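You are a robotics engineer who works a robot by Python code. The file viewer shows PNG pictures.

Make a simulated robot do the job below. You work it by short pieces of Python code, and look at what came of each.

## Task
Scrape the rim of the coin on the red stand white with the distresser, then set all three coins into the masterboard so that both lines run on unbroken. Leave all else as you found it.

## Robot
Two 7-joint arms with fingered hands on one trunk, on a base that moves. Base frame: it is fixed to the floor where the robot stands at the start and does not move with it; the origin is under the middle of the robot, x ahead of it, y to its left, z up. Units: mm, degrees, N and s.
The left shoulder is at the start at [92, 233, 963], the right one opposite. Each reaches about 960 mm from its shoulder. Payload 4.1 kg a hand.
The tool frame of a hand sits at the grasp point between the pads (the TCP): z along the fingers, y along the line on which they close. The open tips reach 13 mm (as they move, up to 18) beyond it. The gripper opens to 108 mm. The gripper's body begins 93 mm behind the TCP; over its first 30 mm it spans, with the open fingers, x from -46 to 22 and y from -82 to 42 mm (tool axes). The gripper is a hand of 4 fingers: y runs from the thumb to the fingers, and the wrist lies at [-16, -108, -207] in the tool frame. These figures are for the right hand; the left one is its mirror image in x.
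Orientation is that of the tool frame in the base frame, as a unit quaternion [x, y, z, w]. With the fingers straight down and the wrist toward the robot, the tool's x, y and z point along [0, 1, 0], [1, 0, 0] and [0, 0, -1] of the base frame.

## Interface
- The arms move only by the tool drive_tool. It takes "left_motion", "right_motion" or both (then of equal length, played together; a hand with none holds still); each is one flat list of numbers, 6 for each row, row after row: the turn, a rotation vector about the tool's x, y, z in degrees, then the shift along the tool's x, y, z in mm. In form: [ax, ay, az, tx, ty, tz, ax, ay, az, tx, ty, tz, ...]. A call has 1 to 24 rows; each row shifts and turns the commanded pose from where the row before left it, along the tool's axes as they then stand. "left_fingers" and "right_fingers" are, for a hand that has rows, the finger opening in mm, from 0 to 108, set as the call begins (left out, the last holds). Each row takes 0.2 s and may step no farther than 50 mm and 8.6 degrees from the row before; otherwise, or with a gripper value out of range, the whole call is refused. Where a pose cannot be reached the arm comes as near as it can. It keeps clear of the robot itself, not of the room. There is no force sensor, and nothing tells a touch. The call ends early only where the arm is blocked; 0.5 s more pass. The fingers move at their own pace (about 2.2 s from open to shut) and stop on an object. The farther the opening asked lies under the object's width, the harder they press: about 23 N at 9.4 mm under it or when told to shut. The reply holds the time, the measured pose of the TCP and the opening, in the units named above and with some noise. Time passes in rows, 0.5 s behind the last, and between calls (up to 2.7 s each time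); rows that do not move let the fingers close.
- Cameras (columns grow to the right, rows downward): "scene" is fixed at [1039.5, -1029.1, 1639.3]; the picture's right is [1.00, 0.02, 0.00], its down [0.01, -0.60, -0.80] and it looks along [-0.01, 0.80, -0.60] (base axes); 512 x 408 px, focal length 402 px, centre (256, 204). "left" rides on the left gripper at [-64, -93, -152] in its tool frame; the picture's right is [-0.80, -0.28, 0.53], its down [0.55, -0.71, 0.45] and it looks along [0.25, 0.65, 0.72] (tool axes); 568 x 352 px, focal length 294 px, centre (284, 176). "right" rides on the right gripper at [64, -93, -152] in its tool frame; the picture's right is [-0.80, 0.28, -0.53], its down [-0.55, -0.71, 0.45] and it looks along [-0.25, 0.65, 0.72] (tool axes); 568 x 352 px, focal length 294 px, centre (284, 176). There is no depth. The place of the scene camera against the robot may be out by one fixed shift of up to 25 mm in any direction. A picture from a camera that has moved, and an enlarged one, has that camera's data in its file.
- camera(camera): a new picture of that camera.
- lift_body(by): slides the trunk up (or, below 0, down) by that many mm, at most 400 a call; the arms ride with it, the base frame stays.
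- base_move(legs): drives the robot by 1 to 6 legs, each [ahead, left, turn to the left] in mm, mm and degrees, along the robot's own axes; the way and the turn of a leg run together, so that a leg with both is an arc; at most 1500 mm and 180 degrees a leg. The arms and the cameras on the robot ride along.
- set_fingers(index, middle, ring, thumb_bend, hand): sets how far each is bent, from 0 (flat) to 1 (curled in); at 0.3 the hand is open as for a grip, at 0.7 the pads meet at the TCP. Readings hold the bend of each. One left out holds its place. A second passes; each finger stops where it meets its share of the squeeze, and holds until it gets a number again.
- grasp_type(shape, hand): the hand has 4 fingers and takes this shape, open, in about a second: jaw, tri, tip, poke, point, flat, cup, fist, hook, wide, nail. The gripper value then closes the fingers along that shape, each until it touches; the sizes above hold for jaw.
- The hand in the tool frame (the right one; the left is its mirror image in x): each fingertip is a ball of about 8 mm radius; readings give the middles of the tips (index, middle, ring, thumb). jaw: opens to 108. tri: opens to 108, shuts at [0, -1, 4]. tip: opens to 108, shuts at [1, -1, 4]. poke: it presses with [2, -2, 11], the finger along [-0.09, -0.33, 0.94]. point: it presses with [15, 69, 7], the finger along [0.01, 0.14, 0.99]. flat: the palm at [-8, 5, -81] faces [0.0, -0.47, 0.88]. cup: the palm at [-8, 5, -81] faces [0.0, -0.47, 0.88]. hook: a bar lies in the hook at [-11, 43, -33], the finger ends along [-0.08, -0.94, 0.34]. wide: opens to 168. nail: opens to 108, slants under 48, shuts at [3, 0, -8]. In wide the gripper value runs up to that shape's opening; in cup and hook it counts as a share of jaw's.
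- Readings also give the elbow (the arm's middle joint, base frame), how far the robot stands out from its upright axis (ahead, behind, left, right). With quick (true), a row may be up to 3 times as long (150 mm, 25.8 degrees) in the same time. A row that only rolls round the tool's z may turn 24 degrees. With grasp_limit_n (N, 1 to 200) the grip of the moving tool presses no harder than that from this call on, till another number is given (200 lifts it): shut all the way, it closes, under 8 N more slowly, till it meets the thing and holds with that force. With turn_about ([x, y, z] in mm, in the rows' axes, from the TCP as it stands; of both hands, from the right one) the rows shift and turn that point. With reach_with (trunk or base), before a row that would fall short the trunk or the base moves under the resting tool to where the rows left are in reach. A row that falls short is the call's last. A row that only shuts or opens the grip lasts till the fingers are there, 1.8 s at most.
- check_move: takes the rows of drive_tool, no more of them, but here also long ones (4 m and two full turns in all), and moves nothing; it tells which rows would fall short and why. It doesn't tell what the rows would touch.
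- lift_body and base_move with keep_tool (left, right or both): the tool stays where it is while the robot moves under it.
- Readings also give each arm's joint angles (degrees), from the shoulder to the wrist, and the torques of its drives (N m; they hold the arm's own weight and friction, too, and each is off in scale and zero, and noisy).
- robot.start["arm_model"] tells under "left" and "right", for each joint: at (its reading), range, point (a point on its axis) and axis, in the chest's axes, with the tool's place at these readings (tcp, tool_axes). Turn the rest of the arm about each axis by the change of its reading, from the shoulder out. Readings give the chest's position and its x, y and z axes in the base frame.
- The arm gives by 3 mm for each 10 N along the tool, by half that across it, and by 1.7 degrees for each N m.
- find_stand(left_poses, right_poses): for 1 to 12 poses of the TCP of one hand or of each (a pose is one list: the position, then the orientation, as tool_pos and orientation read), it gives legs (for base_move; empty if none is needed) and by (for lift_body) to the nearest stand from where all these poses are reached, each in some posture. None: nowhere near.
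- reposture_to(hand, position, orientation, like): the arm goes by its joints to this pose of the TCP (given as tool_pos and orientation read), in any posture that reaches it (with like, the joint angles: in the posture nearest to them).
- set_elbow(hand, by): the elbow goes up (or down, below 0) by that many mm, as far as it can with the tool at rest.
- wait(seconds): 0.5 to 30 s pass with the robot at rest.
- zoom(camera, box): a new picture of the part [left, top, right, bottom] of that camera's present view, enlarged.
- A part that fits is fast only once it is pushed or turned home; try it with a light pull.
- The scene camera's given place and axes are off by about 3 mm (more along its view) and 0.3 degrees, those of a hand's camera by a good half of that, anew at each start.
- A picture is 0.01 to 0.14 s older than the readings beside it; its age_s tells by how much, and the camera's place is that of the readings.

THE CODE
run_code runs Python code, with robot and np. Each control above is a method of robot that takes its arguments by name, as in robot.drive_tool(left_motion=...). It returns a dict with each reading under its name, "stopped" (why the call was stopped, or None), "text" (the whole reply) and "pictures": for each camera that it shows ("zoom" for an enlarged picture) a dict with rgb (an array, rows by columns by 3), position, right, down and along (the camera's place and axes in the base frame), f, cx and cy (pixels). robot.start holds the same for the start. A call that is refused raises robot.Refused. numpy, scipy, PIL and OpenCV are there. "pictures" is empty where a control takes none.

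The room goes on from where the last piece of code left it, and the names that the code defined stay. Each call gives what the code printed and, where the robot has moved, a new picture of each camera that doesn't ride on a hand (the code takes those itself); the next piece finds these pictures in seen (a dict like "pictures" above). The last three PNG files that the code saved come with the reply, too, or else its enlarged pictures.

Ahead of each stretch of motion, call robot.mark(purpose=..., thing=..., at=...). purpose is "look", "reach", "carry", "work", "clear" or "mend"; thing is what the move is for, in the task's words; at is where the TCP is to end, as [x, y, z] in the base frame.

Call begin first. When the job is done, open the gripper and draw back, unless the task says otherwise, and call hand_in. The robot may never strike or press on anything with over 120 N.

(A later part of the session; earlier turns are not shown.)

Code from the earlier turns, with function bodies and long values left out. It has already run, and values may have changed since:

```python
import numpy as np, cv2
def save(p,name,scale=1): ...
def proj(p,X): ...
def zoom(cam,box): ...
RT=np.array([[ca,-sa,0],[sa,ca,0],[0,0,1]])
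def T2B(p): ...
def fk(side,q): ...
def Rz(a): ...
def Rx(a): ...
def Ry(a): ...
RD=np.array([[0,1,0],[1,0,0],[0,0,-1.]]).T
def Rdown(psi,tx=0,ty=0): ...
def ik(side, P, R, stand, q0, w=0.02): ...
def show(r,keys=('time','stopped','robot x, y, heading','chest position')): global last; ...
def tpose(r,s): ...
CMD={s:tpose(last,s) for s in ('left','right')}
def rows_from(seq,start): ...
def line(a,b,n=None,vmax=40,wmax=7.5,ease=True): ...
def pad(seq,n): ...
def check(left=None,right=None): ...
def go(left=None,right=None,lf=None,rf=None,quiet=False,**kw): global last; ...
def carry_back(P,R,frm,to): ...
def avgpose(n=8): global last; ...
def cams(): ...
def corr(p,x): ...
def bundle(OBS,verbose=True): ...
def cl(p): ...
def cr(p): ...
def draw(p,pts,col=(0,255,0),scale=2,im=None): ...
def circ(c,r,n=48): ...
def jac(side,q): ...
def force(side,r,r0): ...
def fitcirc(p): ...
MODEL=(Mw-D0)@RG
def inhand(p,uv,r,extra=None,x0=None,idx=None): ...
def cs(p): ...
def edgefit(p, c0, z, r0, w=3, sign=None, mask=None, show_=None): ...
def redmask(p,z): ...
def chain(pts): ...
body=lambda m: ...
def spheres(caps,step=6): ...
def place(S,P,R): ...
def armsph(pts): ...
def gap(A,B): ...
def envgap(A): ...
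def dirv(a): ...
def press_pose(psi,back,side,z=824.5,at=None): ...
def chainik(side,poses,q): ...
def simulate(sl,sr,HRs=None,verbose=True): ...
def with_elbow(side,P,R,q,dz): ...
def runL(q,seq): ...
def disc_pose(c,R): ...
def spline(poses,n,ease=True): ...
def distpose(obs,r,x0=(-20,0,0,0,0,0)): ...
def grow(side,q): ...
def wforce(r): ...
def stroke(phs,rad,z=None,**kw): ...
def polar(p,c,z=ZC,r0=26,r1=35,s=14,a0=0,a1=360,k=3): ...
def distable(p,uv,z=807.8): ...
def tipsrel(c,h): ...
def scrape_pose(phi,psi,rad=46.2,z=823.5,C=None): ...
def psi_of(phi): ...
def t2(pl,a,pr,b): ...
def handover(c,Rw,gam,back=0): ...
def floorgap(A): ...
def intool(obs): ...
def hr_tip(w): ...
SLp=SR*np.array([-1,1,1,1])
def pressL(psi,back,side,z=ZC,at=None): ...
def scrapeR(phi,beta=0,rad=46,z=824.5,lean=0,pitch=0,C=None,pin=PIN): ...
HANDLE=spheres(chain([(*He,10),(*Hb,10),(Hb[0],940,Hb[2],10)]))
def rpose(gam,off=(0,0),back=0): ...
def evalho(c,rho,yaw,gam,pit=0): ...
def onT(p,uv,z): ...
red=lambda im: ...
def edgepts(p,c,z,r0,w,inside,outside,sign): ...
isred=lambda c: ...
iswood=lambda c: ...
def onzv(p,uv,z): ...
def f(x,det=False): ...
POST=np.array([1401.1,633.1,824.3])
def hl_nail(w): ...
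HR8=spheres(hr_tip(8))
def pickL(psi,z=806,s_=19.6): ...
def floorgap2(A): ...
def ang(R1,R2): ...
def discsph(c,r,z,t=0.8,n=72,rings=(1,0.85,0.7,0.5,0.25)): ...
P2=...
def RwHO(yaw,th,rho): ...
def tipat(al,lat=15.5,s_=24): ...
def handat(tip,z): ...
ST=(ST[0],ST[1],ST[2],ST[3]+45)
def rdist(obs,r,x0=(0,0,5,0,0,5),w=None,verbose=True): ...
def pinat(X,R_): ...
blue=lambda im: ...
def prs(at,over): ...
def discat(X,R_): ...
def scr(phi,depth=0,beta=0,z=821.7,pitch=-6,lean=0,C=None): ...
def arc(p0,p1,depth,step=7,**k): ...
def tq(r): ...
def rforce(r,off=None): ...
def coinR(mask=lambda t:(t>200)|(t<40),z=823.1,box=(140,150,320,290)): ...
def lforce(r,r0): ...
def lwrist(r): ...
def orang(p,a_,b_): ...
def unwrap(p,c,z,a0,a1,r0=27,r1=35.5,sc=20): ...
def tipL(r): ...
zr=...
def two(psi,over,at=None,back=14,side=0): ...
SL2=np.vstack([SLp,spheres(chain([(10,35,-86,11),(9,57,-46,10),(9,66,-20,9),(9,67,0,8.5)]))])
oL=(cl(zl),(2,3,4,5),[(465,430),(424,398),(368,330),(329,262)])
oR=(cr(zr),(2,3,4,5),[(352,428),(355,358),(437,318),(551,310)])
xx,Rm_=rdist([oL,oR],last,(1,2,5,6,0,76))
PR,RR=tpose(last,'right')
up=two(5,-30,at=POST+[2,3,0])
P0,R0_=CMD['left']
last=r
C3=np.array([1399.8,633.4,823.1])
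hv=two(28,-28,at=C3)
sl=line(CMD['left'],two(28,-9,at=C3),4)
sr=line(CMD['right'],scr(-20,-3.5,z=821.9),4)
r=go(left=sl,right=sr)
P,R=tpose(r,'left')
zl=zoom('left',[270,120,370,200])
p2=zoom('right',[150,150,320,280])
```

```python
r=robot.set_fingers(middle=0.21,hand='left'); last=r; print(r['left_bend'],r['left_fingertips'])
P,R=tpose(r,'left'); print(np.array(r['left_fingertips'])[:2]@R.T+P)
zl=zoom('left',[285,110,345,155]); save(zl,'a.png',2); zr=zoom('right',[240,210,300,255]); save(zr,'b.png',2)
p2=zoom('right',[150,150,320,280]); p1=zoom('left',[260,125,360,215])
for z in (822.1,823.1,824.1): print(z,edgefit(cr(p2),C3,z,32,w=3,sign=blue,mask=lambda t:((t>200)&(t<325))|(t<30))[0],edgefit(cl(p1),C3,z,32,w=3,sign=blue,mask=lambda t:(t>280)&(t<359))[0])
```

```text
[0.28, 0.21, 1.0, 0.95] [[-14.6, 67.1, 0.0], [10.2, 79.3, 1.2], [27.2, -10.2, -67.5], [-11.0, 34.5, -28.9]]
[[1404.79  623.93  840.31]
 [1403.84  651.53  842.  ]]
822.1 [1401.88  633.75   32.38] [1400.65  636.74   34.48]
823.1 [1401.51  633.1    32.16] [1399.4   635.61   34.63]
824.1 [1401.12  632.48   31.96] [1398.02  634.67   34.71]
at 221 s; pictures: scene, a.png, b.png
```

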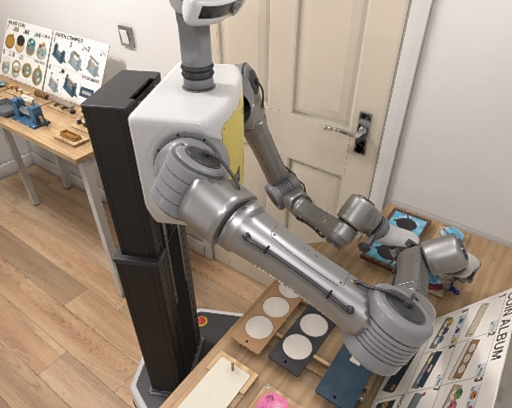

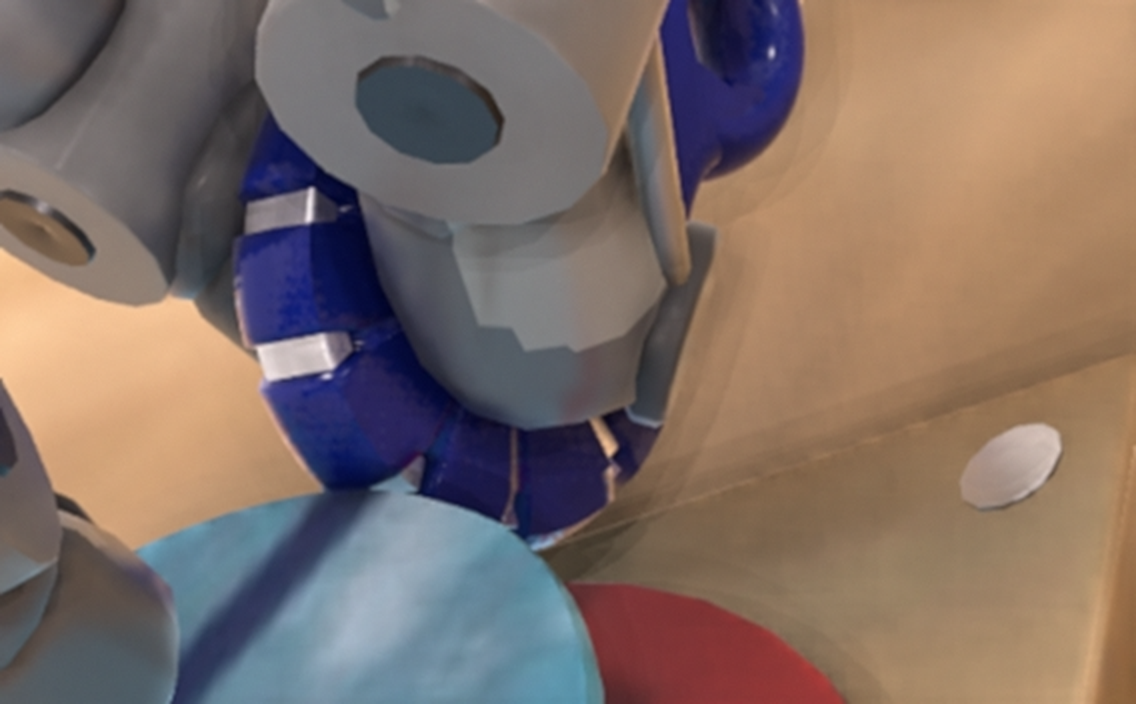

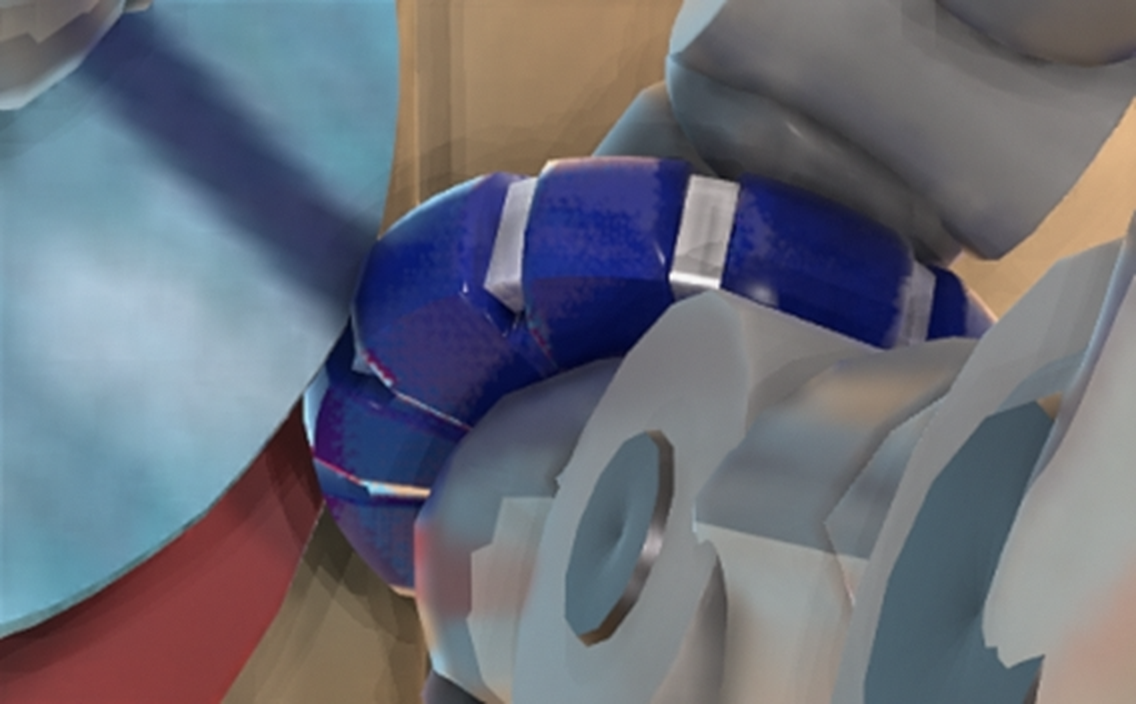

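```python
MID=np.array([-2.2,73.2,0.6]); C3=np.array([1401.0,633.2,823.1])
def two(psi,over,at=None,back=14,side=-3.5):
    R_=Rz(psi)@RD@Rx(-back)@Ry(side); c=np.array(C3 if at is None else at,float).copy(); c[2]=830.6-over
    return c-R_@MID,R_
def larc(p0,p1,over,step=8,**k):
    n=int(np.ceil(abs(p1-p0)/step)); return [two(p,over,**k) for p in np.linspace(p0,p1,n+1)[1:]]
REFC=None
def coinpose(c0=None,box=(130,140,330,300)):
    p=zoom('right',list(box)); P,R=tpose(last,'right'); ph=np.degrees(np.arctan2(R[1,1],R[0,1]))-90
    m=lambda t:(((t-ph)%360>235)&((t-ph)%360<342))|(((t-ph)%360>25)&((t-ph)%360<55))
    c,res_,n=edgefit(cr(p),C3 if c0 is None else c0,823.1,32,w=4,sign=blue,mask=m); c,res_,n=edgefit(cr(p),c,823.1,32,w=2,sign=blue,mask=m)
    return c,res_,p
sl=[two(28,-3),two(28,4),two(28,9),two(28,9),two(28,9)]+larc(28,-35,9)
sr=[scr(-20,-2.5,z=821.7)]*2+[scr(-20,0.5,z=821.7),scr(-20,2.5,z=821.7),scr(-20,3,z=821.7)]
o=simulate(sl,sr,HR8)
if o[:,0].min()>10 and o[:,1].min()>-30:
    robot.mark(purpose='work',thing='rim of the coin on the red stand',at=list(T2B(sr[-1][0])))
    OFFR=tq(last); r=go(left=sl,right=sr); print(r['left_bend'],r['left_fingertips'][:2],rforce(r)[:2],lwrist(r)[0])
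    c,res_,p_=coinpose(); print(c,res_); save(p_,'c.png',2)
    zr=zoom('right',[240,210,300,255]); save(zr,'b.png',2); Lz=robot.camera(camera='left')['pictures']['left']; save(Lz,'a.png',2)
```

```text
hands, Lwall, Lposter, Rwall, Rposter, eL, eR, Lelbow v,z, Relbow z, q6L, q6R
[[  27  190  162  119   43    0    0  669  873 1117  -78  -35]
 [  27  191  160  119   43    0    0  668  872 1117  -77  -35]
 [  24  191  160  122   45    0    0  668  872 1116  -76  -36]
 [  22  191  160  124   47    0    0  668  872 1115  -76  -36]
 [  22  191  160  124   47    0    0  668  872 1115  -76  -36]
 [  24  160  169  124   47    0    0  699  880 1115  -71  -36]
 [  25  127  175  124   47    0    0  732  893 1115  -65  -36]
 [  27   93  176  124   47    0    0  766  911 1115  -59  -36]
 [  29   61  177  124   47    0    0  798  935 1115  -52  -36]
 [  31   30  178  124   47    0    0  829  963 1115  -45  -36]
 [  32    3  179  124   47    0    0  856  996 1115  -38  -36]
 [  30  -20  181  124   47    0    0  879 1034 1115  -31  -36]
 [  28  -32  183  124   47    0    0  891 1067 1115  -28  -36]]
at 221 s; pictures: none, as the robot has not moved
```

```python
sl=[two(28,-3),two(28,4),two(28,9),two(28,9),two(28,9)]+larc(28,-14,9)
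robot.mark(purpose='work',thing='rim of the coin on the red stand',at=list(T2B(sr[-1][0])))
OFFR=tq(last); r=go(left=sl,right=sr); print(r['left_bend'],r['left_fingertips'][:2],rforce(r)[:2],lwrist(r)[0])
c,res_,p_=coinpose(); print(c,res_); save(p_,'c.png',2)
zr=zoom('right',[240,210,300,255]); save(zr,'b.png',2); zl=zoom('left',[240,80,360,170]); save(zl,'a.png',2)
```

```text
{'time': 224.1, 'stopped': None}
left T [1333.3  651.1  809.6] psi -14.2 z [ 24.7 -11.7 -96.2] w 30.5 q [ 27.  40. -54. 112.  24. -42.  30.] elbow [863. 833. 969.]
right T [1443.43  619.4   828.3 ] psi 69.9 z [  3.4   9.5 -99.5] w 0.9 q [ 63.  38. -87.  95.  33. -36.  54.] elbow [1390.  159. 1115.]
left err [ 0.79 -1.47  5.26] [ 0.03 -1.62 -0.07]
right err [1.79 2.04 0.07] [-0.18  0.09 -0.12]
[0.26, 0.21, 1.0, 0.96] [[-15.0, 69.5, -1.6], [11.9, 80.0, 1.1]] (array([-2.8,  0.2]), array([0.22, 0.48, 0.2 ])) [ 0.82 -2.48 -0.08]
[1399.94  635.39   32.08] 0.09304746148816179
at 224 s; pictures: scene, c.png, b.png, a.png
```

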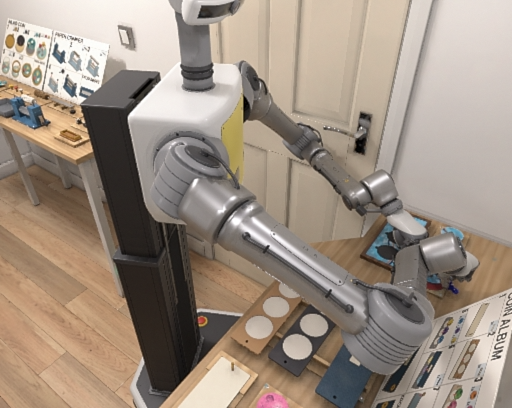

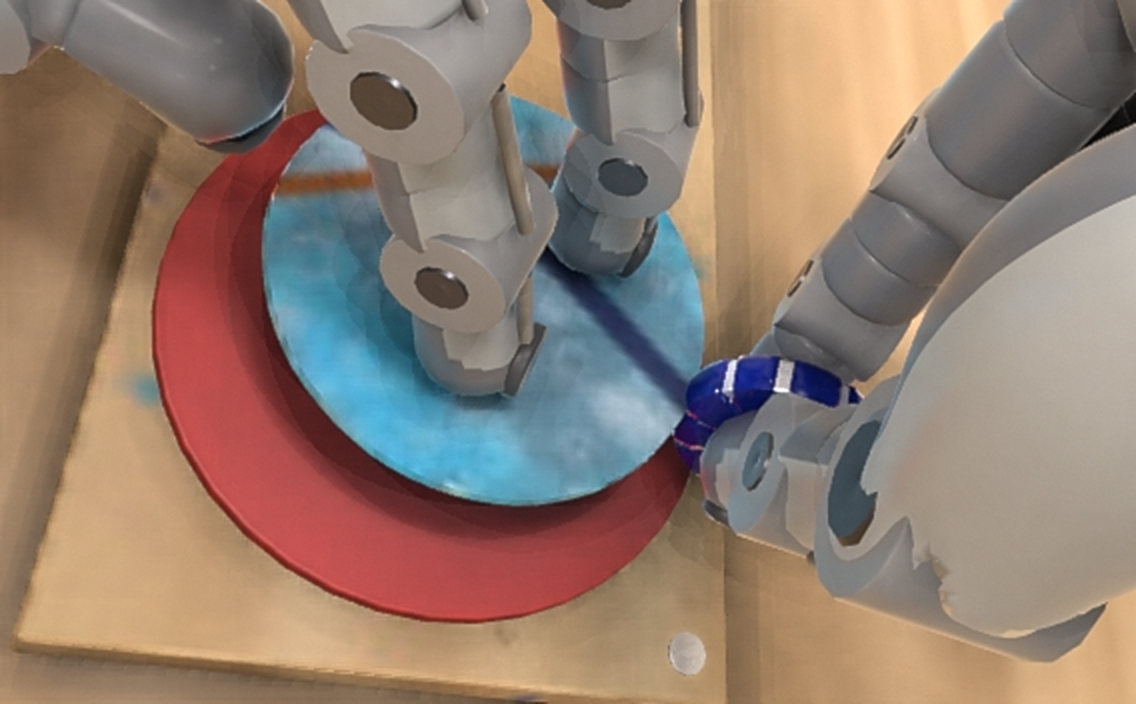

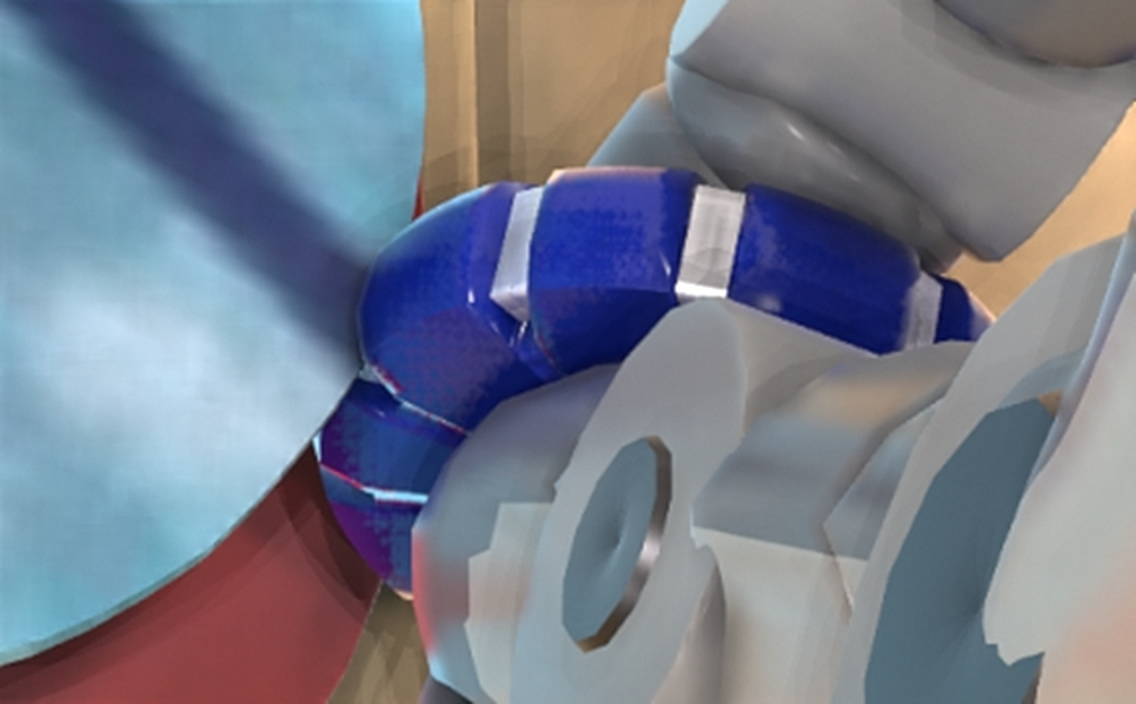

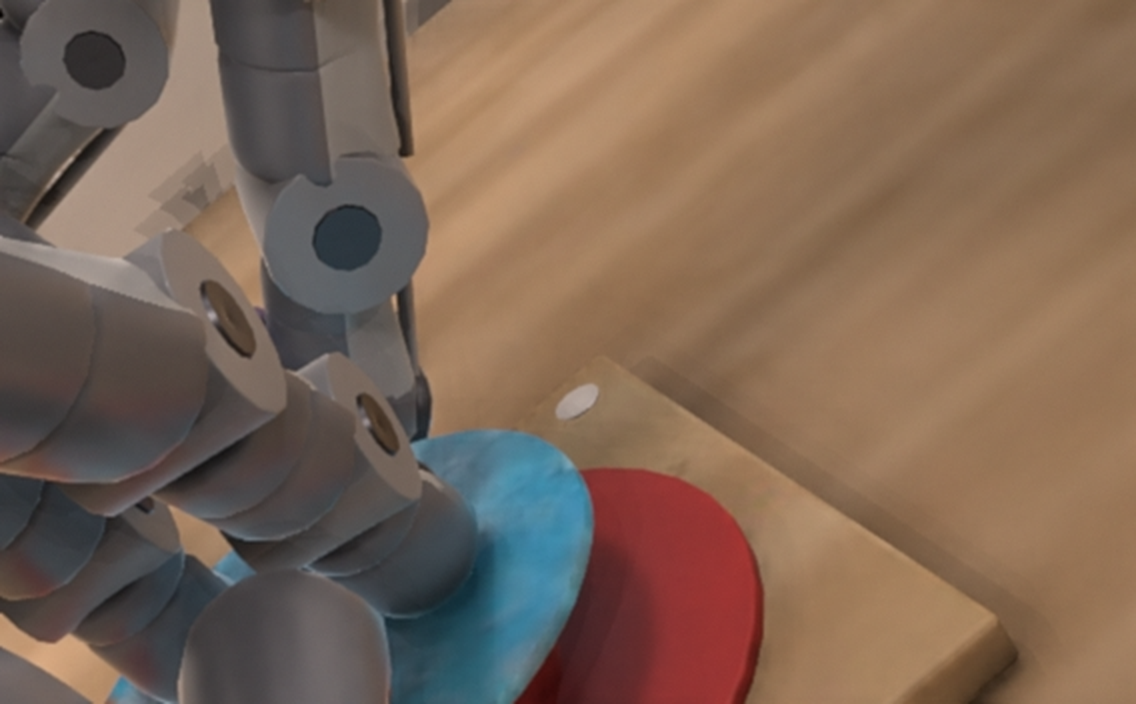

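```python
qL=np.array(last['left_joint angles']); qR=np.array(last['right_joint angles'])
pL=ik('left',*CMD['left'],ST,qL)[2]; print(pL[3],envgap(armsph(pL)),gap(armsph(pL),HANDLE))
def armat(side,q):
    Rc=Rz(ST[2]); c=np.array([ST[0],ST[1],ST[3]])+Rc@np.array([4,0,0]); return fk(side,q)[2]@Rc.T+c
for phi,beta in ((-100,10),(-90,5),(-20,0),(0,-5),(10,-10),(20,-10),(35,-10)):
    p=scr(phi,2,beta=beta); q=qR
    for ph in np.linspace(-20,phi,4): q,e,pp=ik('right',*scr(ph,2,beta=beta),ST,q)
    for zt in (1000,1050,1100):
        q2=with_elbow('right',*p,q,zt-pp[3][2]); pts=armat('right',q2); B=np.vstack([armsph(pts),place(HR8,*p)])
        print(phi,beta,zt,q2.round(),pts[3].round(),np.round(envgap(B)),round(gap(B,np.vstack([place(SL2,*two(-14,6)),armsph(pL)]))),round(gap(B,place(SLp,*pressL(-25,14,0,at=C3,z=818)))),np.linalg.norm(fk('right',q2)[0]-Rz(ST[2]).T@(p[0]-np.array([ST[0],ST[1],ST[3]])-Rz(ST[2])@[4,0,0])).round(1))
```

```text
[870.07 836.72 971.54] (np.float64(22.2812971425775), np.float64(329.67735951631863)) 12.298600866026206
-100 10 1000 [  50.   18.  -73.   96.   11. -104.  105.] [1313.  238. 1000.] [181. 114.] 0 15 0.0
-100 10 1050 [  58.   22.  -83.   99.   21. -101.  116.] [1346.  244. 1050.] [181. 108.] 0 15 0.0
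-100 10 1100 [ 67.  23. -92. 100.  29. -97. 126.] [1367.  257. 1100.] [181. 113.] 0 15 0.0
-90 5 1000 [  49.   19.  -72.   97.   10. -100.  101.] [1317.  226. 1000.] [175. 111.] 8 25 0.0
-90 5 1050 [ 58.  23. -83. 100.  19. -97. 112.] [1350.  231. 1050.] [175. 105.] 8 25 0.0
-90 5 1100 [ 66.  25. -92. 101.  27. -93. 121.] [1371.  244. 1100.] [175. 110.] 8 25 0.0
-20 0 1000 [ 44.  28. -56.  94.  35. -54.  25.] [1328.  160. 1000.] [123.  47.] 32 28 0.0
-20 0 1050 [ 52.  34. -70.  95.  36. -46.  37.] [1362.  154. 1050.] [123.  47.] 32 28 0.0
-20 0 1100 [ 60.  37. -83.  95.  34. -38.  50.] [1385.  159. 1100.] [123.  47.] 32 28 0.0
0 -5 1000 [ 45.  25. -50.  88.  51. -55.  -1.] [1326.  182. 1000.] [106.  27.] 30 28 0.0
0 -5 1050 [ 53.  31. -64.  89.  56. -44.   8.] [1360.  171. 1050.] [106.  27.] 30 28 0.0
0 -5 1100 [ 61.  35. -78.  90.  57. -34.  17.] [1384.  173. 1100.] [106.  27.] 30 28 0.0
10 -10 1000 [ 46.  23. -47.  86.  56. -56. -10.] [1324.  195. 1000.] [95. 24.] 29 28 0.0
10 -10 1050 [ 53.  30. -62.  87.  62. -45.  -2.] [1359.  181. 1050.] [95. 22.] 29 28 0.0
10 -10 1100 [ 61.  34. -76.  87.  66. -35.   5.] [1383.  183. 1100.] [95. 22.] 29 28 0.0
20 -10 1000 [ 47.  19. -41.  80.  64. -62. -27.] [1318.  220. 1000.] [74. 15.] 27 28 0.0
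20 -10 1050 [ 54.  27. -57.  81.  74. -50. -21.] [1356.  202. 1050.] [74. 12.] 27 28 0.0
20 -10 1100 [ 62.  31. -72.  82.  82. -39. -18.] [1381.  201. 1100.] [74. 12.] 27 28 0.0
35 -10 1000 [ 49.  10. -28.  68.  66. -77. -51.] [1297.  275. 1000.] [47. 19.] 23 27 0.0
35 -10 1050 [ 56.  20. -50.  70.  84. -62. -46.] [1346.  243. 1050.] [47. 10.] 23 27 0.0
35 -10 1100 [ 64.  26. -66.  70.  99. -50. -46.] [1372.  239. 1100.] [47.  9.] 23 27 0.0
at 224 s; pictures: none, as the robot has not moved
```

```python
r=robot.set_elbow(hand='left',by=-95); show(r)
def bet(phi): return float(np.interp(phi,[-95,-70,-20,10],[6,0,0,-10]))
def stroke(p0,p1,depth,step=8,z=821.7,**k):
    n=int(np.ceil(abs(p1+bet(p1)-p0-bet(p0))/step)); return [scr(p,depth,beta=bet(p),z=z,**k) for p in np.linspace(p0,p1,n+1)[1:]]
C3=np.array([1400.5,634.2,823.1])
seq=stroke(-20,10,3.2)
r=go(right=seq,left=[CMD['left']]); print(rforce(r)[:2])
pR=armat('right',np.array(r['right_joint angles'])); print(envgap(armsph(pR)))
c,res_,p_=coinpose(); print(c,res_); save(p_,'c.png',2)
zr=zoom('right',[240,210,300,255]); save(zr,'b.png',2); zs=zoom('scene',[400,250,512,340]); save(zs,'a.png',2)
```

```text
{'time': 225.4, 'stopped': None, 'robot x, y, heading': [869.5, -219.0, -7.3], 'chest position': [871.9, -218.6, 1229.9]}
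left T [1332.27  651.37  810.1 ] psi -14.1 z [ 24.3 -12.2 -96.2] w 30.5 q [ 14.  20. -28. 112.  30. -60.  -0.] elbow [854. 713. 886.]
right T [1442.76  619.67  828.4 ] psi 69.8 z [  3.6   9.7 -99.5] w 0.9 q [ 63.  38. -87.  95.  33. -36.  54.] elbow [1389.  163. 1118.]
{'time': 226.7, 'stopped': None}
left T [1332.2   650.95  808.7 ] psi -13.9 z [ 24.5 -12.  -96.2] w 30.5 q [ 14.  20. -28. 112.  30. -60.  -0.] elbow [858. 712. 885.]
right T [1444.17  639.69  828.3 ] psi 90.1 z [  0.1  10.5 -99.4] w 1.0 q [  79.   35. -105.   87.   64.  -13.   27.] elbow [1400.  213. 1199.]
left err [-0.32 -1.63  4.36] [-0.17 -1.47  0.11]
right err [0.71 1.46 0.07] [ 0.02 -0.06  0.13]
(array([ 1.1, -0.2]), array([-0.09, -0.08,  0.01]))
(np.float64(97.07640678619464), np.float64(32.253803143985024))
[1395.85  636.49   32.22] 0.07817573870953609
at 227 s; pictures: scene, c.png, b.png, a.png
```

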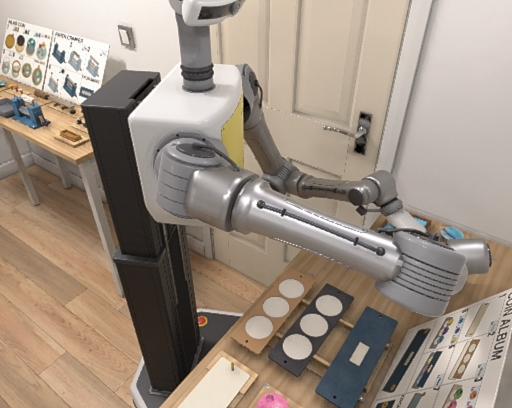

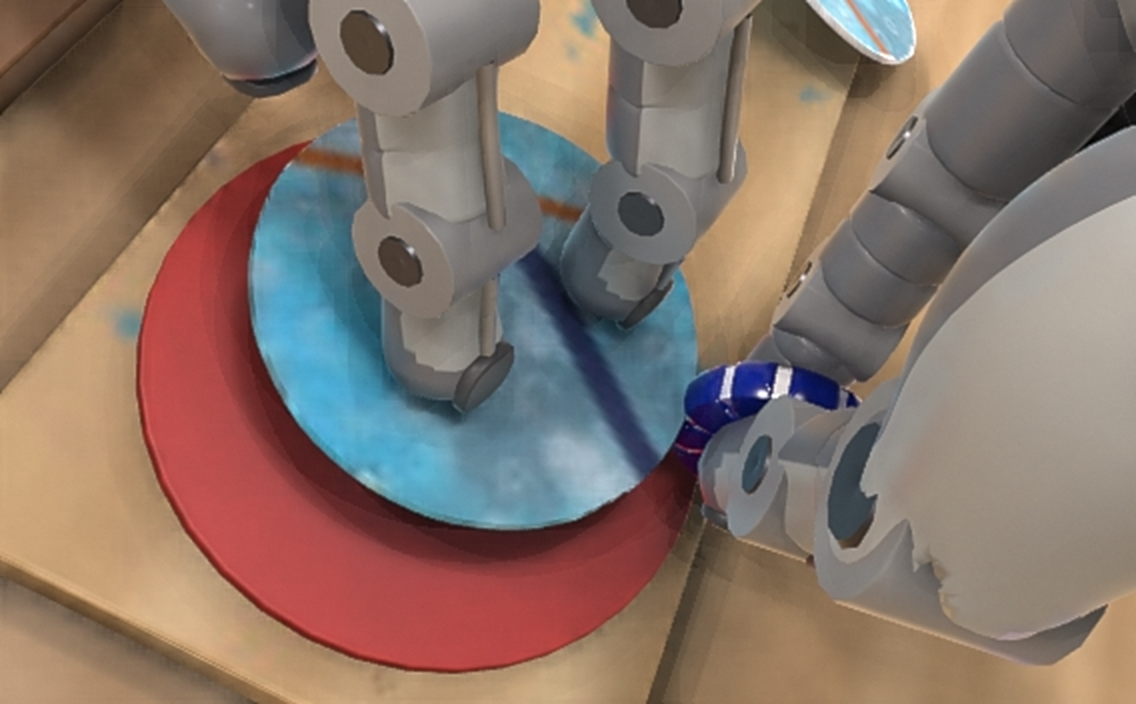

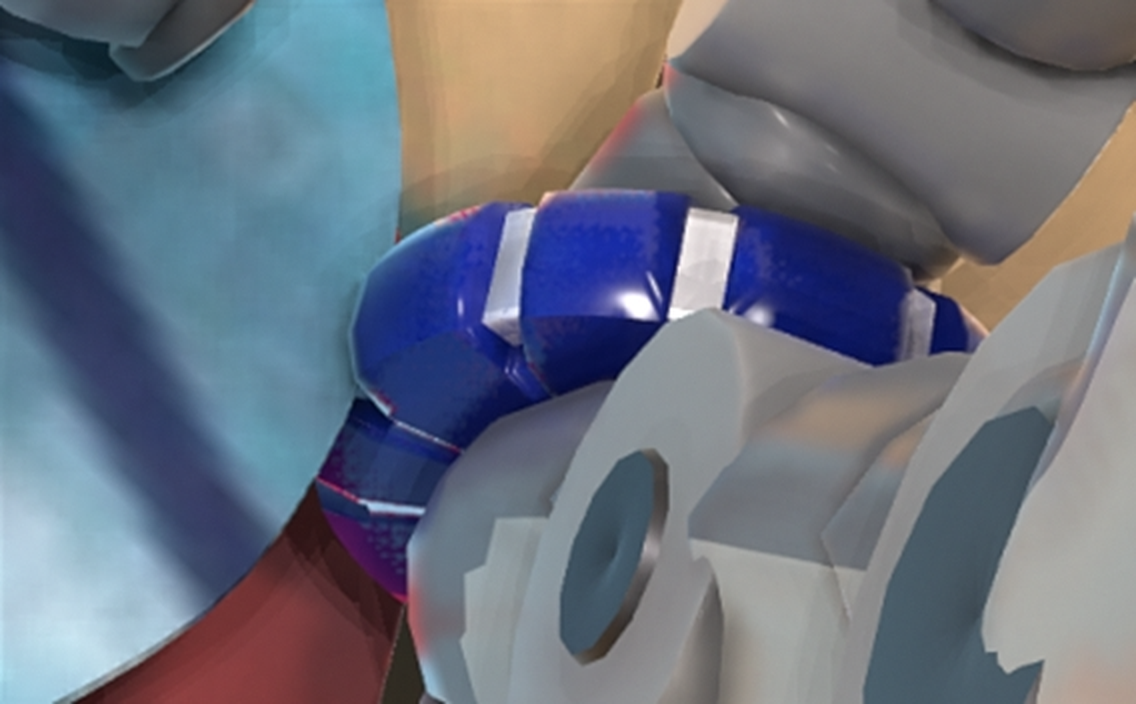

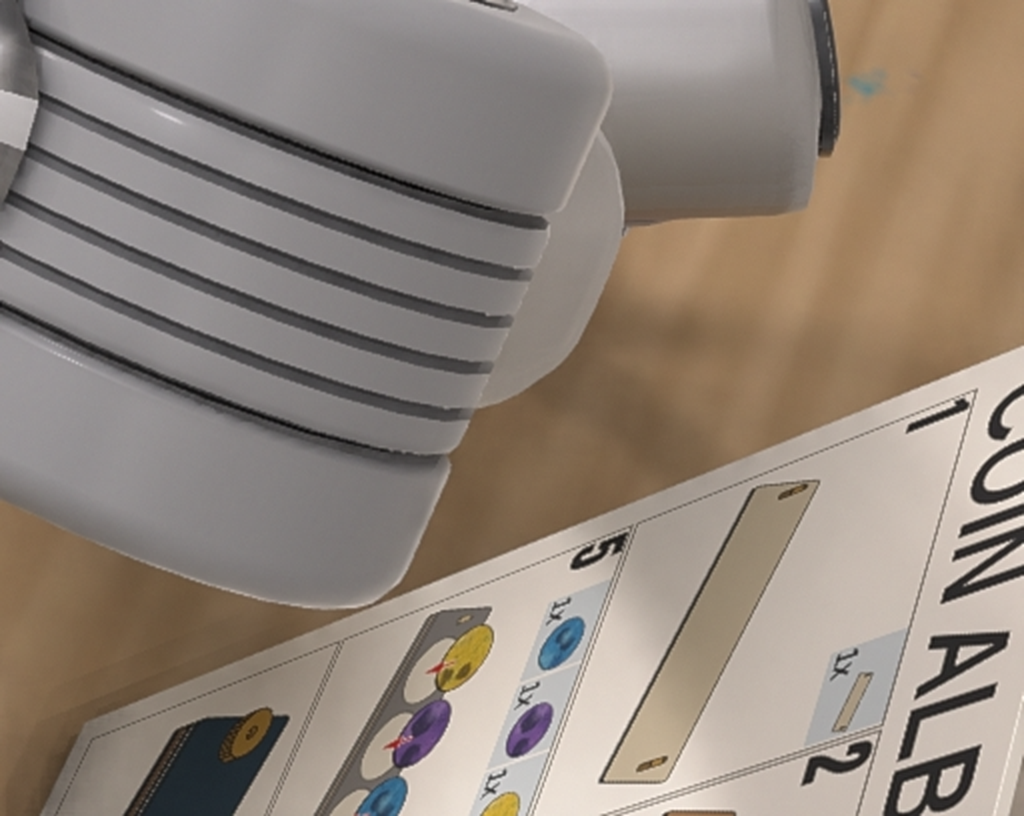

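```python
atL=np.array([1401.0,633.2,823.1]); C3=np.array([1396.5,636.2,823.1])
seq=[scr(10,1,beta=-10),scr(10,2.5,beta=-10)]+stroke(10,-25,3)+stroke(-25,10,3.5)+stroke(10,-45,3.8)
sl=[two(-14,14,at=atL),two(-14,18,at=atL)]
r=go(right=seq,left=sl); print(rforce(r)[:2],r['left_bend'],r['left_fingertips'][:2],lwrist(r)[0])
c,res_,p_=coinpose(); print(c,res_); save(p_,'c.png',2)
zr=zoom('right',[240,210,300,255]); save(zr,'b.png',2); zl=zoom('left',[260,80,380,170]); save(zl,'a.png',2)
```

```text
Traceback (most recent call last):
  File "code159", line 4, in <module>
    r=go(right=seq,left=sl); print(rforce(r)[:2],r['left_bend'],r['left_fingertips'][:2],lwrist(r)[0])
  File "code16", line 35, in go
    r=robot.drive_tool(**k); last=r
Refused: row 15 steps farther than a row can; nothing moved
at 227 s; pictures: scene
```

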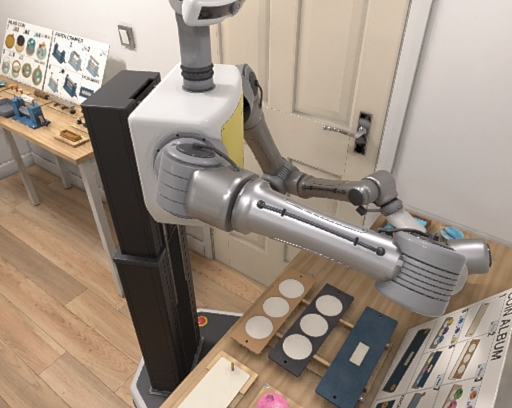

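```python
def stroke(p0,p1,depth,step=8.2,z=821.7,dz=None,**k):
    n=int(np.ceil(abs(p1-p0)/step)); ps=np.linspace(p0,p1,n+1)[1:]
    return [scr(p,depth,beta=bet(p),z=z+(0 if dz is None else dz[i%len(dz)]),**k) for i,p in enumerate(ps)]
seq=[scr(10,1,beta=-10),scr(10,2.5,beta=-10)]+stroke(10,-22,3)+stroke(-22,10,3.5)+stroke(10,-46,3.8)
r=go(right=seq,left=sl); print(rforce(r)[:2],r['left_bend'],r['left_fingertips'][:2],lwrist(r)[0])
c,res_,p_=coinpose(); print(c,res_); save(p_,'c.png',2)
zr=zoom('right',[240,210,300,255]); save(zr,'b.png',2); zl=zoom('left',[260,80,380,170]); save(zl,'a.png',2)
```

```text
{'time': 230.6, 'stopped': None}
left T [1332.78  652.57  804.3 ] psi -14.2 z [ 25.8 -12.8 -95.8] w 32.8 q [ 14.  20. -28. 111.  30. -58.  -1.] elbow [855. 710. 883.]
right T [1427.55  604.73  829.  ] psi 43.9 z [  7.9   7.  -99.4] w 0.9 q [ 55.  33. -79. 100.  17. -64.  77.] elbow [1364.  170. 1060.]
left err [ 0.27 -0.01  8.96] [-0.58 -2.32 -0.17]
right err [2.03 0.   0.77] [-0.13 -0.23 -0.17]
(array([-6.,  2.]), array([0.53, 1.31, 0.27])) [0.24, 0.21, 1.0, 0.96] [[-13.3, 74.2, -3.0], [18.1, 80.7, -5.1]] [ 0.03 -3.08 -0.35]
[1397.2   637.77   32.28] 0.02984544584337101
at 231 s; pictures: scene, c.png, b.png, a.png
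```

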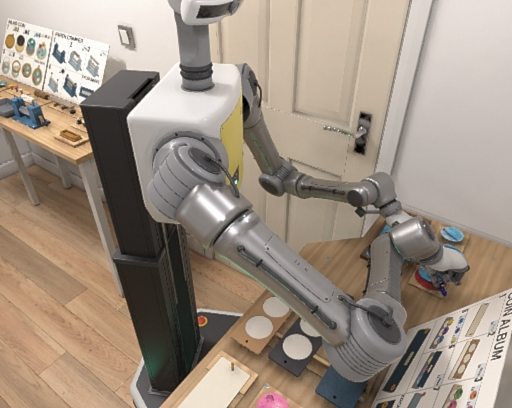

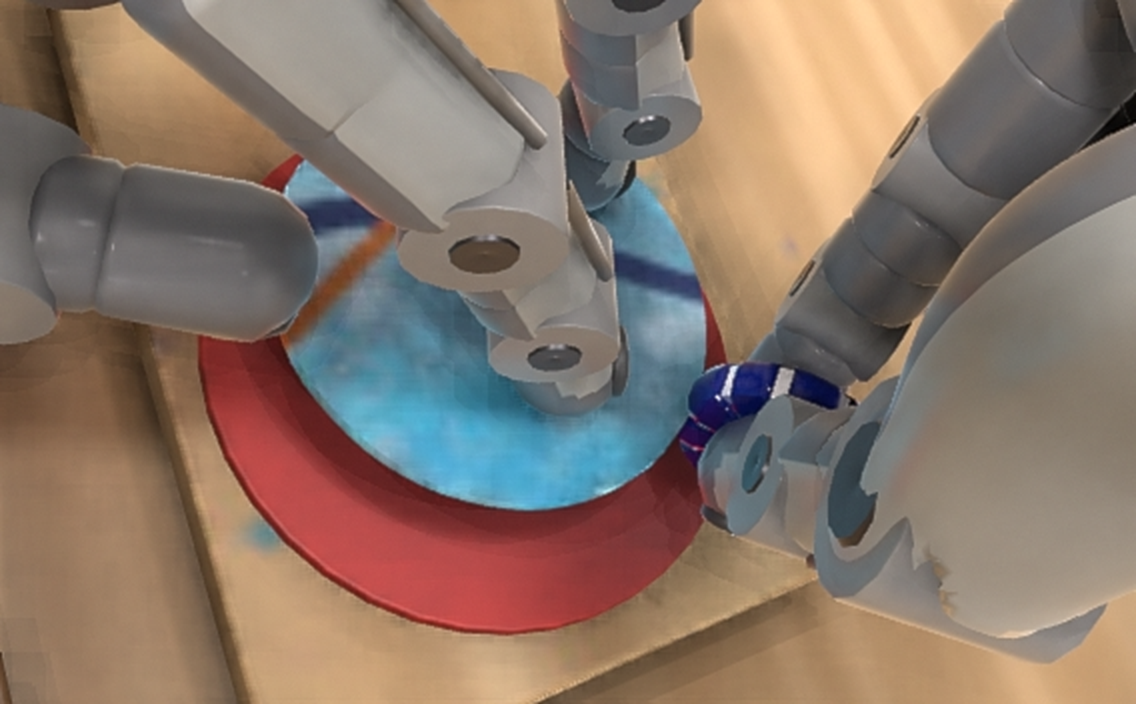

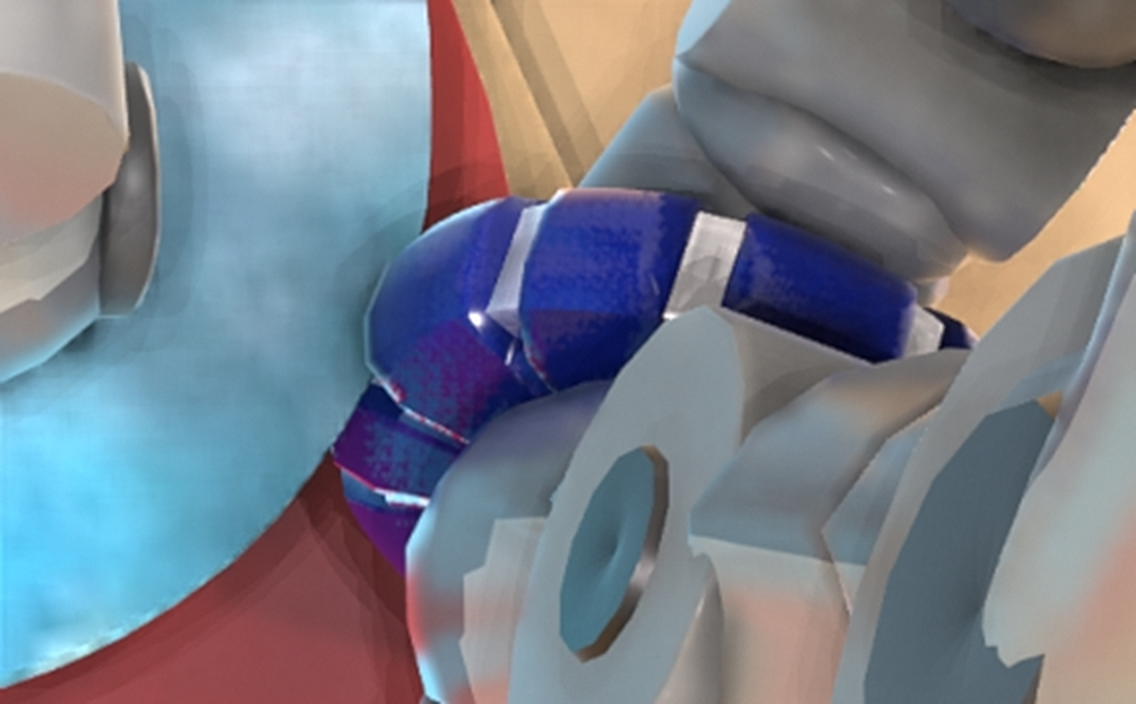

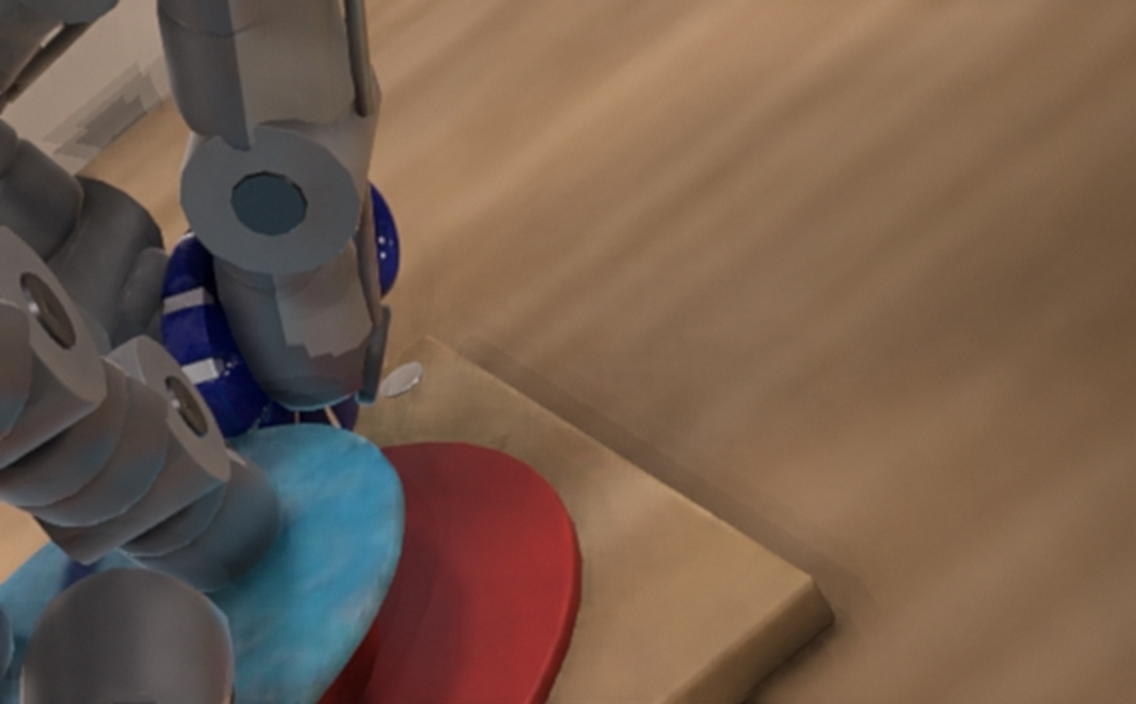

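```python
def hl_tri(w):
    e=w/2+7.5
    return spheres(chain([(-12,33,-88,11),(-10,30+e*0.5,-42,10.5),(-9,e+8,-17,9.5),(-9,e,4,8.5)])+chain([(10,35,-86,11),(10,30+e*0.5,-42,10.5),(10,e+8,-17,9.5),(10,e,4,8.5)])
      +chain([(32,30,-88,11),(28,24,-41,10.5),(27,-3,-46,10)])+chain([(-10,-30,-103,15),(-3,-30-e*0.45,-52,14)])+chain([(-3,-30-e*0.45,-52,11),(2,-e-10,-19,10.5),(3,-e,3,8.5)])+body(-1))
def rim(psi,z=825.8,C=None):
    c=np.array(C3 if C is None else C,float).copy(); c[2]=z; R_=Rdown(psi); return c-R_@np.array([0.7,0.5,0]),R_
C3=np.array([1397.5,637.2,823.1])
SL=hl_tri(80)
for pk in ((1478,556,835,44),(1485,560,835,30),(1490,545,850,30),(1500,570,835,35),(1505,555,860,30)):
    PK=(np.array(pk[:3],float),Rdown(pk[3])@Rx(-6))
    o=simulate([rim(p) for p in (20,10,0,-20,-40,-60,-70,-80)],[PK],HR8,verbose=False); print(pk,o[:,0].round(),o[0,[3,4,6]].round())
print(runL(np.array(last['left_joint angles']),[rim(p) for p in (-14,0,10,0,-20,-40,-60,-70,-80)]))
print([round(gap(place(SL,*rim(p)),P2)) for p in (20,0,-40,-80)])
```

```text
(1478, 556, 835, 44) [-12.   8.  28.  38.  39.  38.  38.  37.] [91. 29.  0.]
(1485, 560, 835, 30) [-22.  -8.   9.  40.  29.  29.  28.  29.] [88. 46.  0.]
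(1490, 545, 850, 30) [-10.   7.  24.  58.  49.  48.  48.  48.] [83. 37.  0.]
(1500, 570, 835, 35) [-7.  9. 25. 37. 31. 31. 32. 36.] [72. 40.  0.]
(1505, 555, 860, 30) [ 7. 21. 36. 55. 51. 51. 51. 53.] [68. 38.  0.]
[[  31   14  -33   98   27  -77    6    0  975  712  922  147  122]
 [  29   10  -33   98   15  -79   18    0  974  684  910  175  150]
 [  28    7  -33   98    6  -82   27    0  976  664  904  195  169]
 [  29   10  -33   98   15  -79   18    0  974  684  910  175  150]
 [  32   15  -33   98   33  -76    0    0  977  719  927  140  114]
 [  36   18  -32   93   50  -77  -21    0  993  743  950  116   83]
 [  41   19  -32   86   64  -81  -42    0 1018  753  975  106   64]
 [  44   18  -32   81   70  -85  -52    0 1034  754  990  105   59]
 [  48   18  -33   76   75  -89  -62    0 1051  752 1005  107   58]]
[56, 62, 59, 28]
at 231 s; pictures: none, as the robot has not moved
```

```python
PK=(np.array([1491,552,848.]),Rdown(35)@Rx(-6))
C3s=np.array([1396.5,636.2,823.1])
sr=[scr(-46,0.5,C=C3s),scr(-46,-5,C=C3s)]+spline([scr(-46,-5,C=C3s),scr(-46,-25,C=C3s,z=828),PK],5)
P0,R0_=CMD['left']; hov=rim(3,z=866)
sl=[CMD['left']]*2+spline([CMD['left'],(P0+[0,0,30],R0_),(np.array([1355,646,862.]),Rdown(-8)@Rx(-7)),hov],8)
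SL=SL2; o=simulate(sl,sr,HR8)
if o[:,0].min()>12 and o[:,4].min()>15:
    robot.mark(purpose='reach',thing='coin on the red stand',at=list(T2B(rim(3)[0])))
    r=go(left=sl,right=sr)
    r=robot.grasp_type(shape='tri',hand='left'); last=r; print(r['left_fingertips'],r['left_gripper_width'])
    Lz,Rz_=cams(); save(Lz,'a.png',2); save(Rz_,'b.png',2)
```

```text
hands, Lwall, Lposter, Rwall, Rposter, eL, eR, Lelbow v,z, Relbow z, q6L, q6R
[[  24  138  178  142   91    0    0  713  882 1059  -60  -63]
 [  29  138  178  138   86    0    0  713  882 1060  -60  -63]
 [  41  138  179  129   75    0    0  716  884 1065  -62  -62]
 [  57  139  180  116   62    0    0  720  887 1070  -64  -62]
 [  66  141  180  102   50    0    0  718  891 1074  -70  -63]
 [  67  145  179   90   40    0    0  714  896 1076  -76  -64]
 [  63  153  178   81   34    0    0  706  901 1078  -80  -65]
 [  59  162  178   81   34    0    0  697  907 1078  -83  -65]
 [  38  155  179   81   34    0    0  690  913 1078  -85  -65]
 [  23  144  179   81   34    0    0  685  918 1078  -86  -65]]
{'time': 233.1, 'stopped': None}
left T [1399.17  636.31  865.4 ] psi 3.1 z [   0.    0. -100.] w 32.6 q [ 32.  12. -34. 103.  15. -85.  24.] elbow [986. 699. 923.]
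right T [1491.24  553.37  846.8 ] psi 35.1 z [  8.2   6.2 -99.5] w 1.0 q [ 55.  39. -76. 101.  20. -65.  79.] elbow [1375.  126. 1079.]
left err [ 2.13 -0.17 -0.6 ] [-0.    0.    0.07]
right err [ 0.24  1.37 -1.2 ] [0.13 0.19 0.16]
[[-10.2, 60.7, 4.2], [10.8, 61.7, 4.3], [27.0, -9.3, -60.8], [6.5, -56.2, 4.3]] 106.0
at 234 s; pictures: scene, a.png, b.png
```

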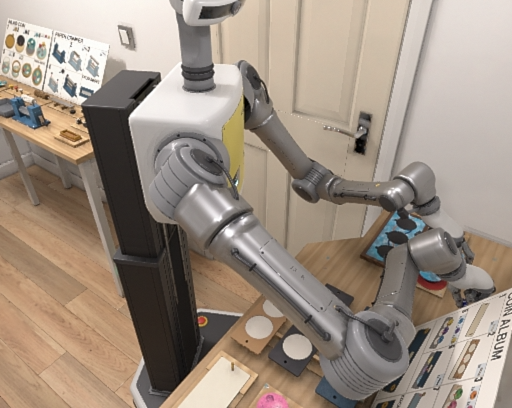

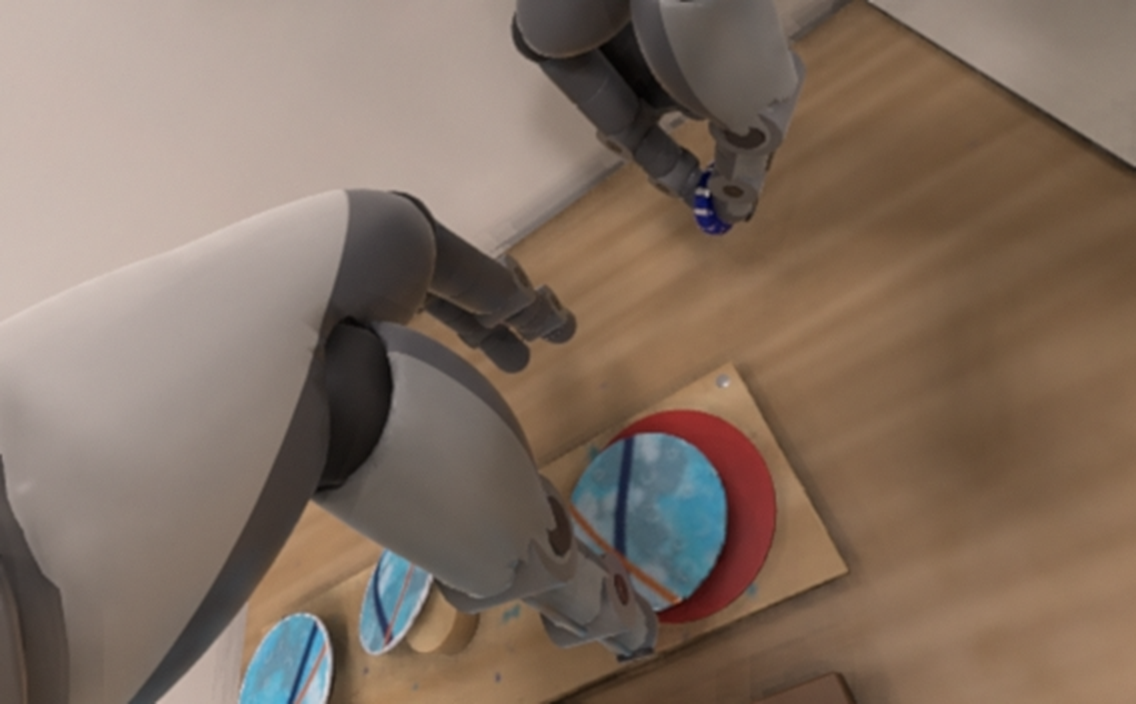

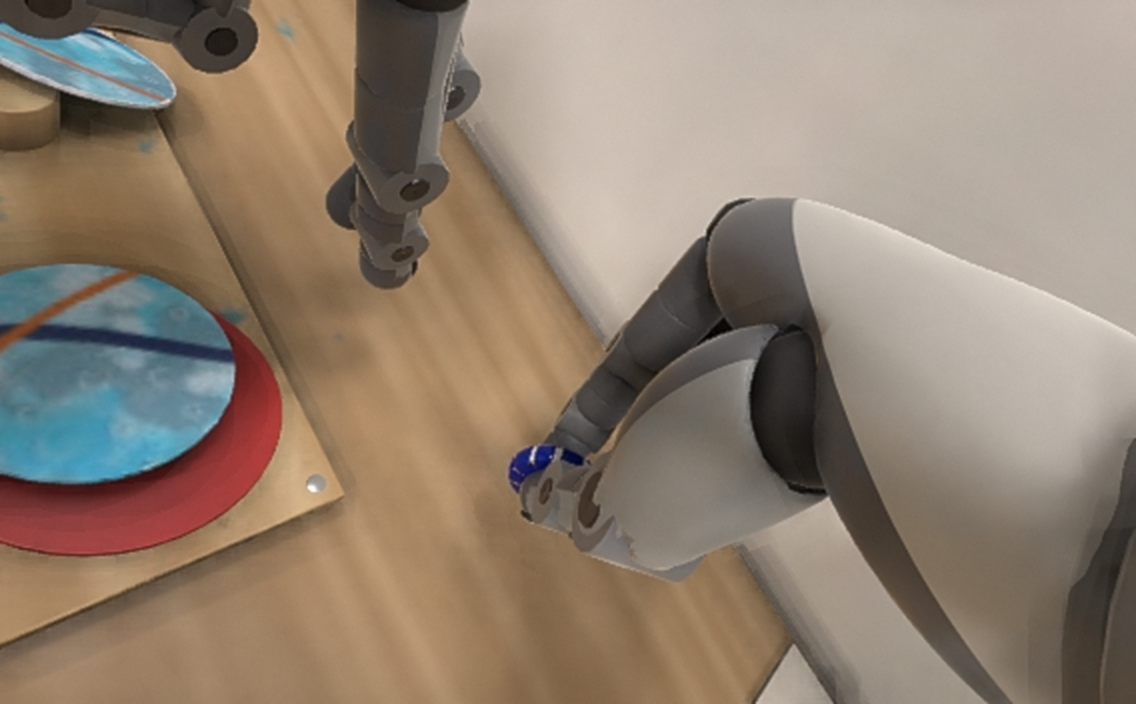

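```python
def ring(p,c,z,r0,r1,n=720):
    th=np.arange(n)*2*np.pi/n; rs=np.linspace(r0,r1,5)
    X=np.stack([c[0]+np.outer(rs,np.cos(th)),c[1]+np.outer(rs,np.sin(th)),np.full((5,n),z)],-1)
    uv=proj(p,X.reshape(-1,3)@RT.T).reshape(5,n,2).astype(np.float32)
    return cv2.remap(p['rgb'].astype(np.float32),uv[...,0]-0.5,uv[...,1]-0.5,cv2.INTER_LINEAR).mean(0)
def runs(w,thr):
    n=len(w); m=w>thr
    if m.all() or not m.any(): return []
    s0=np.argmin(m); idx=(np.arange(n)+s0)%n; o=[]; i=0
    while i<n:
        if m[idx[i]]:
            j=i
            while j<n and m[idx[j]]: j+=1
            ww=w[idx[i:j]]-thr; o.append((round(float(((np.arange(i,j)+s0)*ww).sum()/ww.sum()*360/n%360),1),round((j-i)*360/n,1))); i=j
        else: i+=1
    return [x for x in o if 1.5<=x[1]<=20]
def ends(p,c,z,r0=29.5,r1=30.5):
    a_=ring(p,c,z,r0,r1); R_,G_,B_=a_.T; S_=R_+G_+B_+1
    return {'orange':runs(np.minimum((R_-B_)/S_,(G_-B_)/S_*3),0.15),'blue':runs(np.minimum((B_-G_)/S_*1.0,(110-G_)/300),0.05)}
zc=zoom('left',[275,195,395,320]); zc2=zoom('right',[0,120,150,290])
cL=edgefit(cl(zc),C3,823.1,32,w=4,sign=blue,mask=lambda t:(t>200)|(t<50)); cR=edgefit(cr(zc2),C3,823.1,32,w=4,sign=blue,mask=lambda t:(t>250)|(t<100)); print(cL,cR)
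print(ends(cl(zc),cL[0],823.1),ends(cr(zc2),cR[0],823.1)); save(zc,'a.png',2); save(zc2,'b.png',2)
```

```text
(array([1394.16,  639.14,   31.91]), np.float64(0.05733467604178699), np.int64(70)) (array([1396.  ,  639.52,   32.13]), np.float64(0.07029688465442874), np.int64(70))
{'orange': [(59.5, 6.5), (181.5, 6.5)], 'blue': [(349.5, 9.5)]} {'orange': [(60.6, 7.0)], 'blue': [(349.7, 10.0)]}
at 234 s; pictures: a.png, b.png
```

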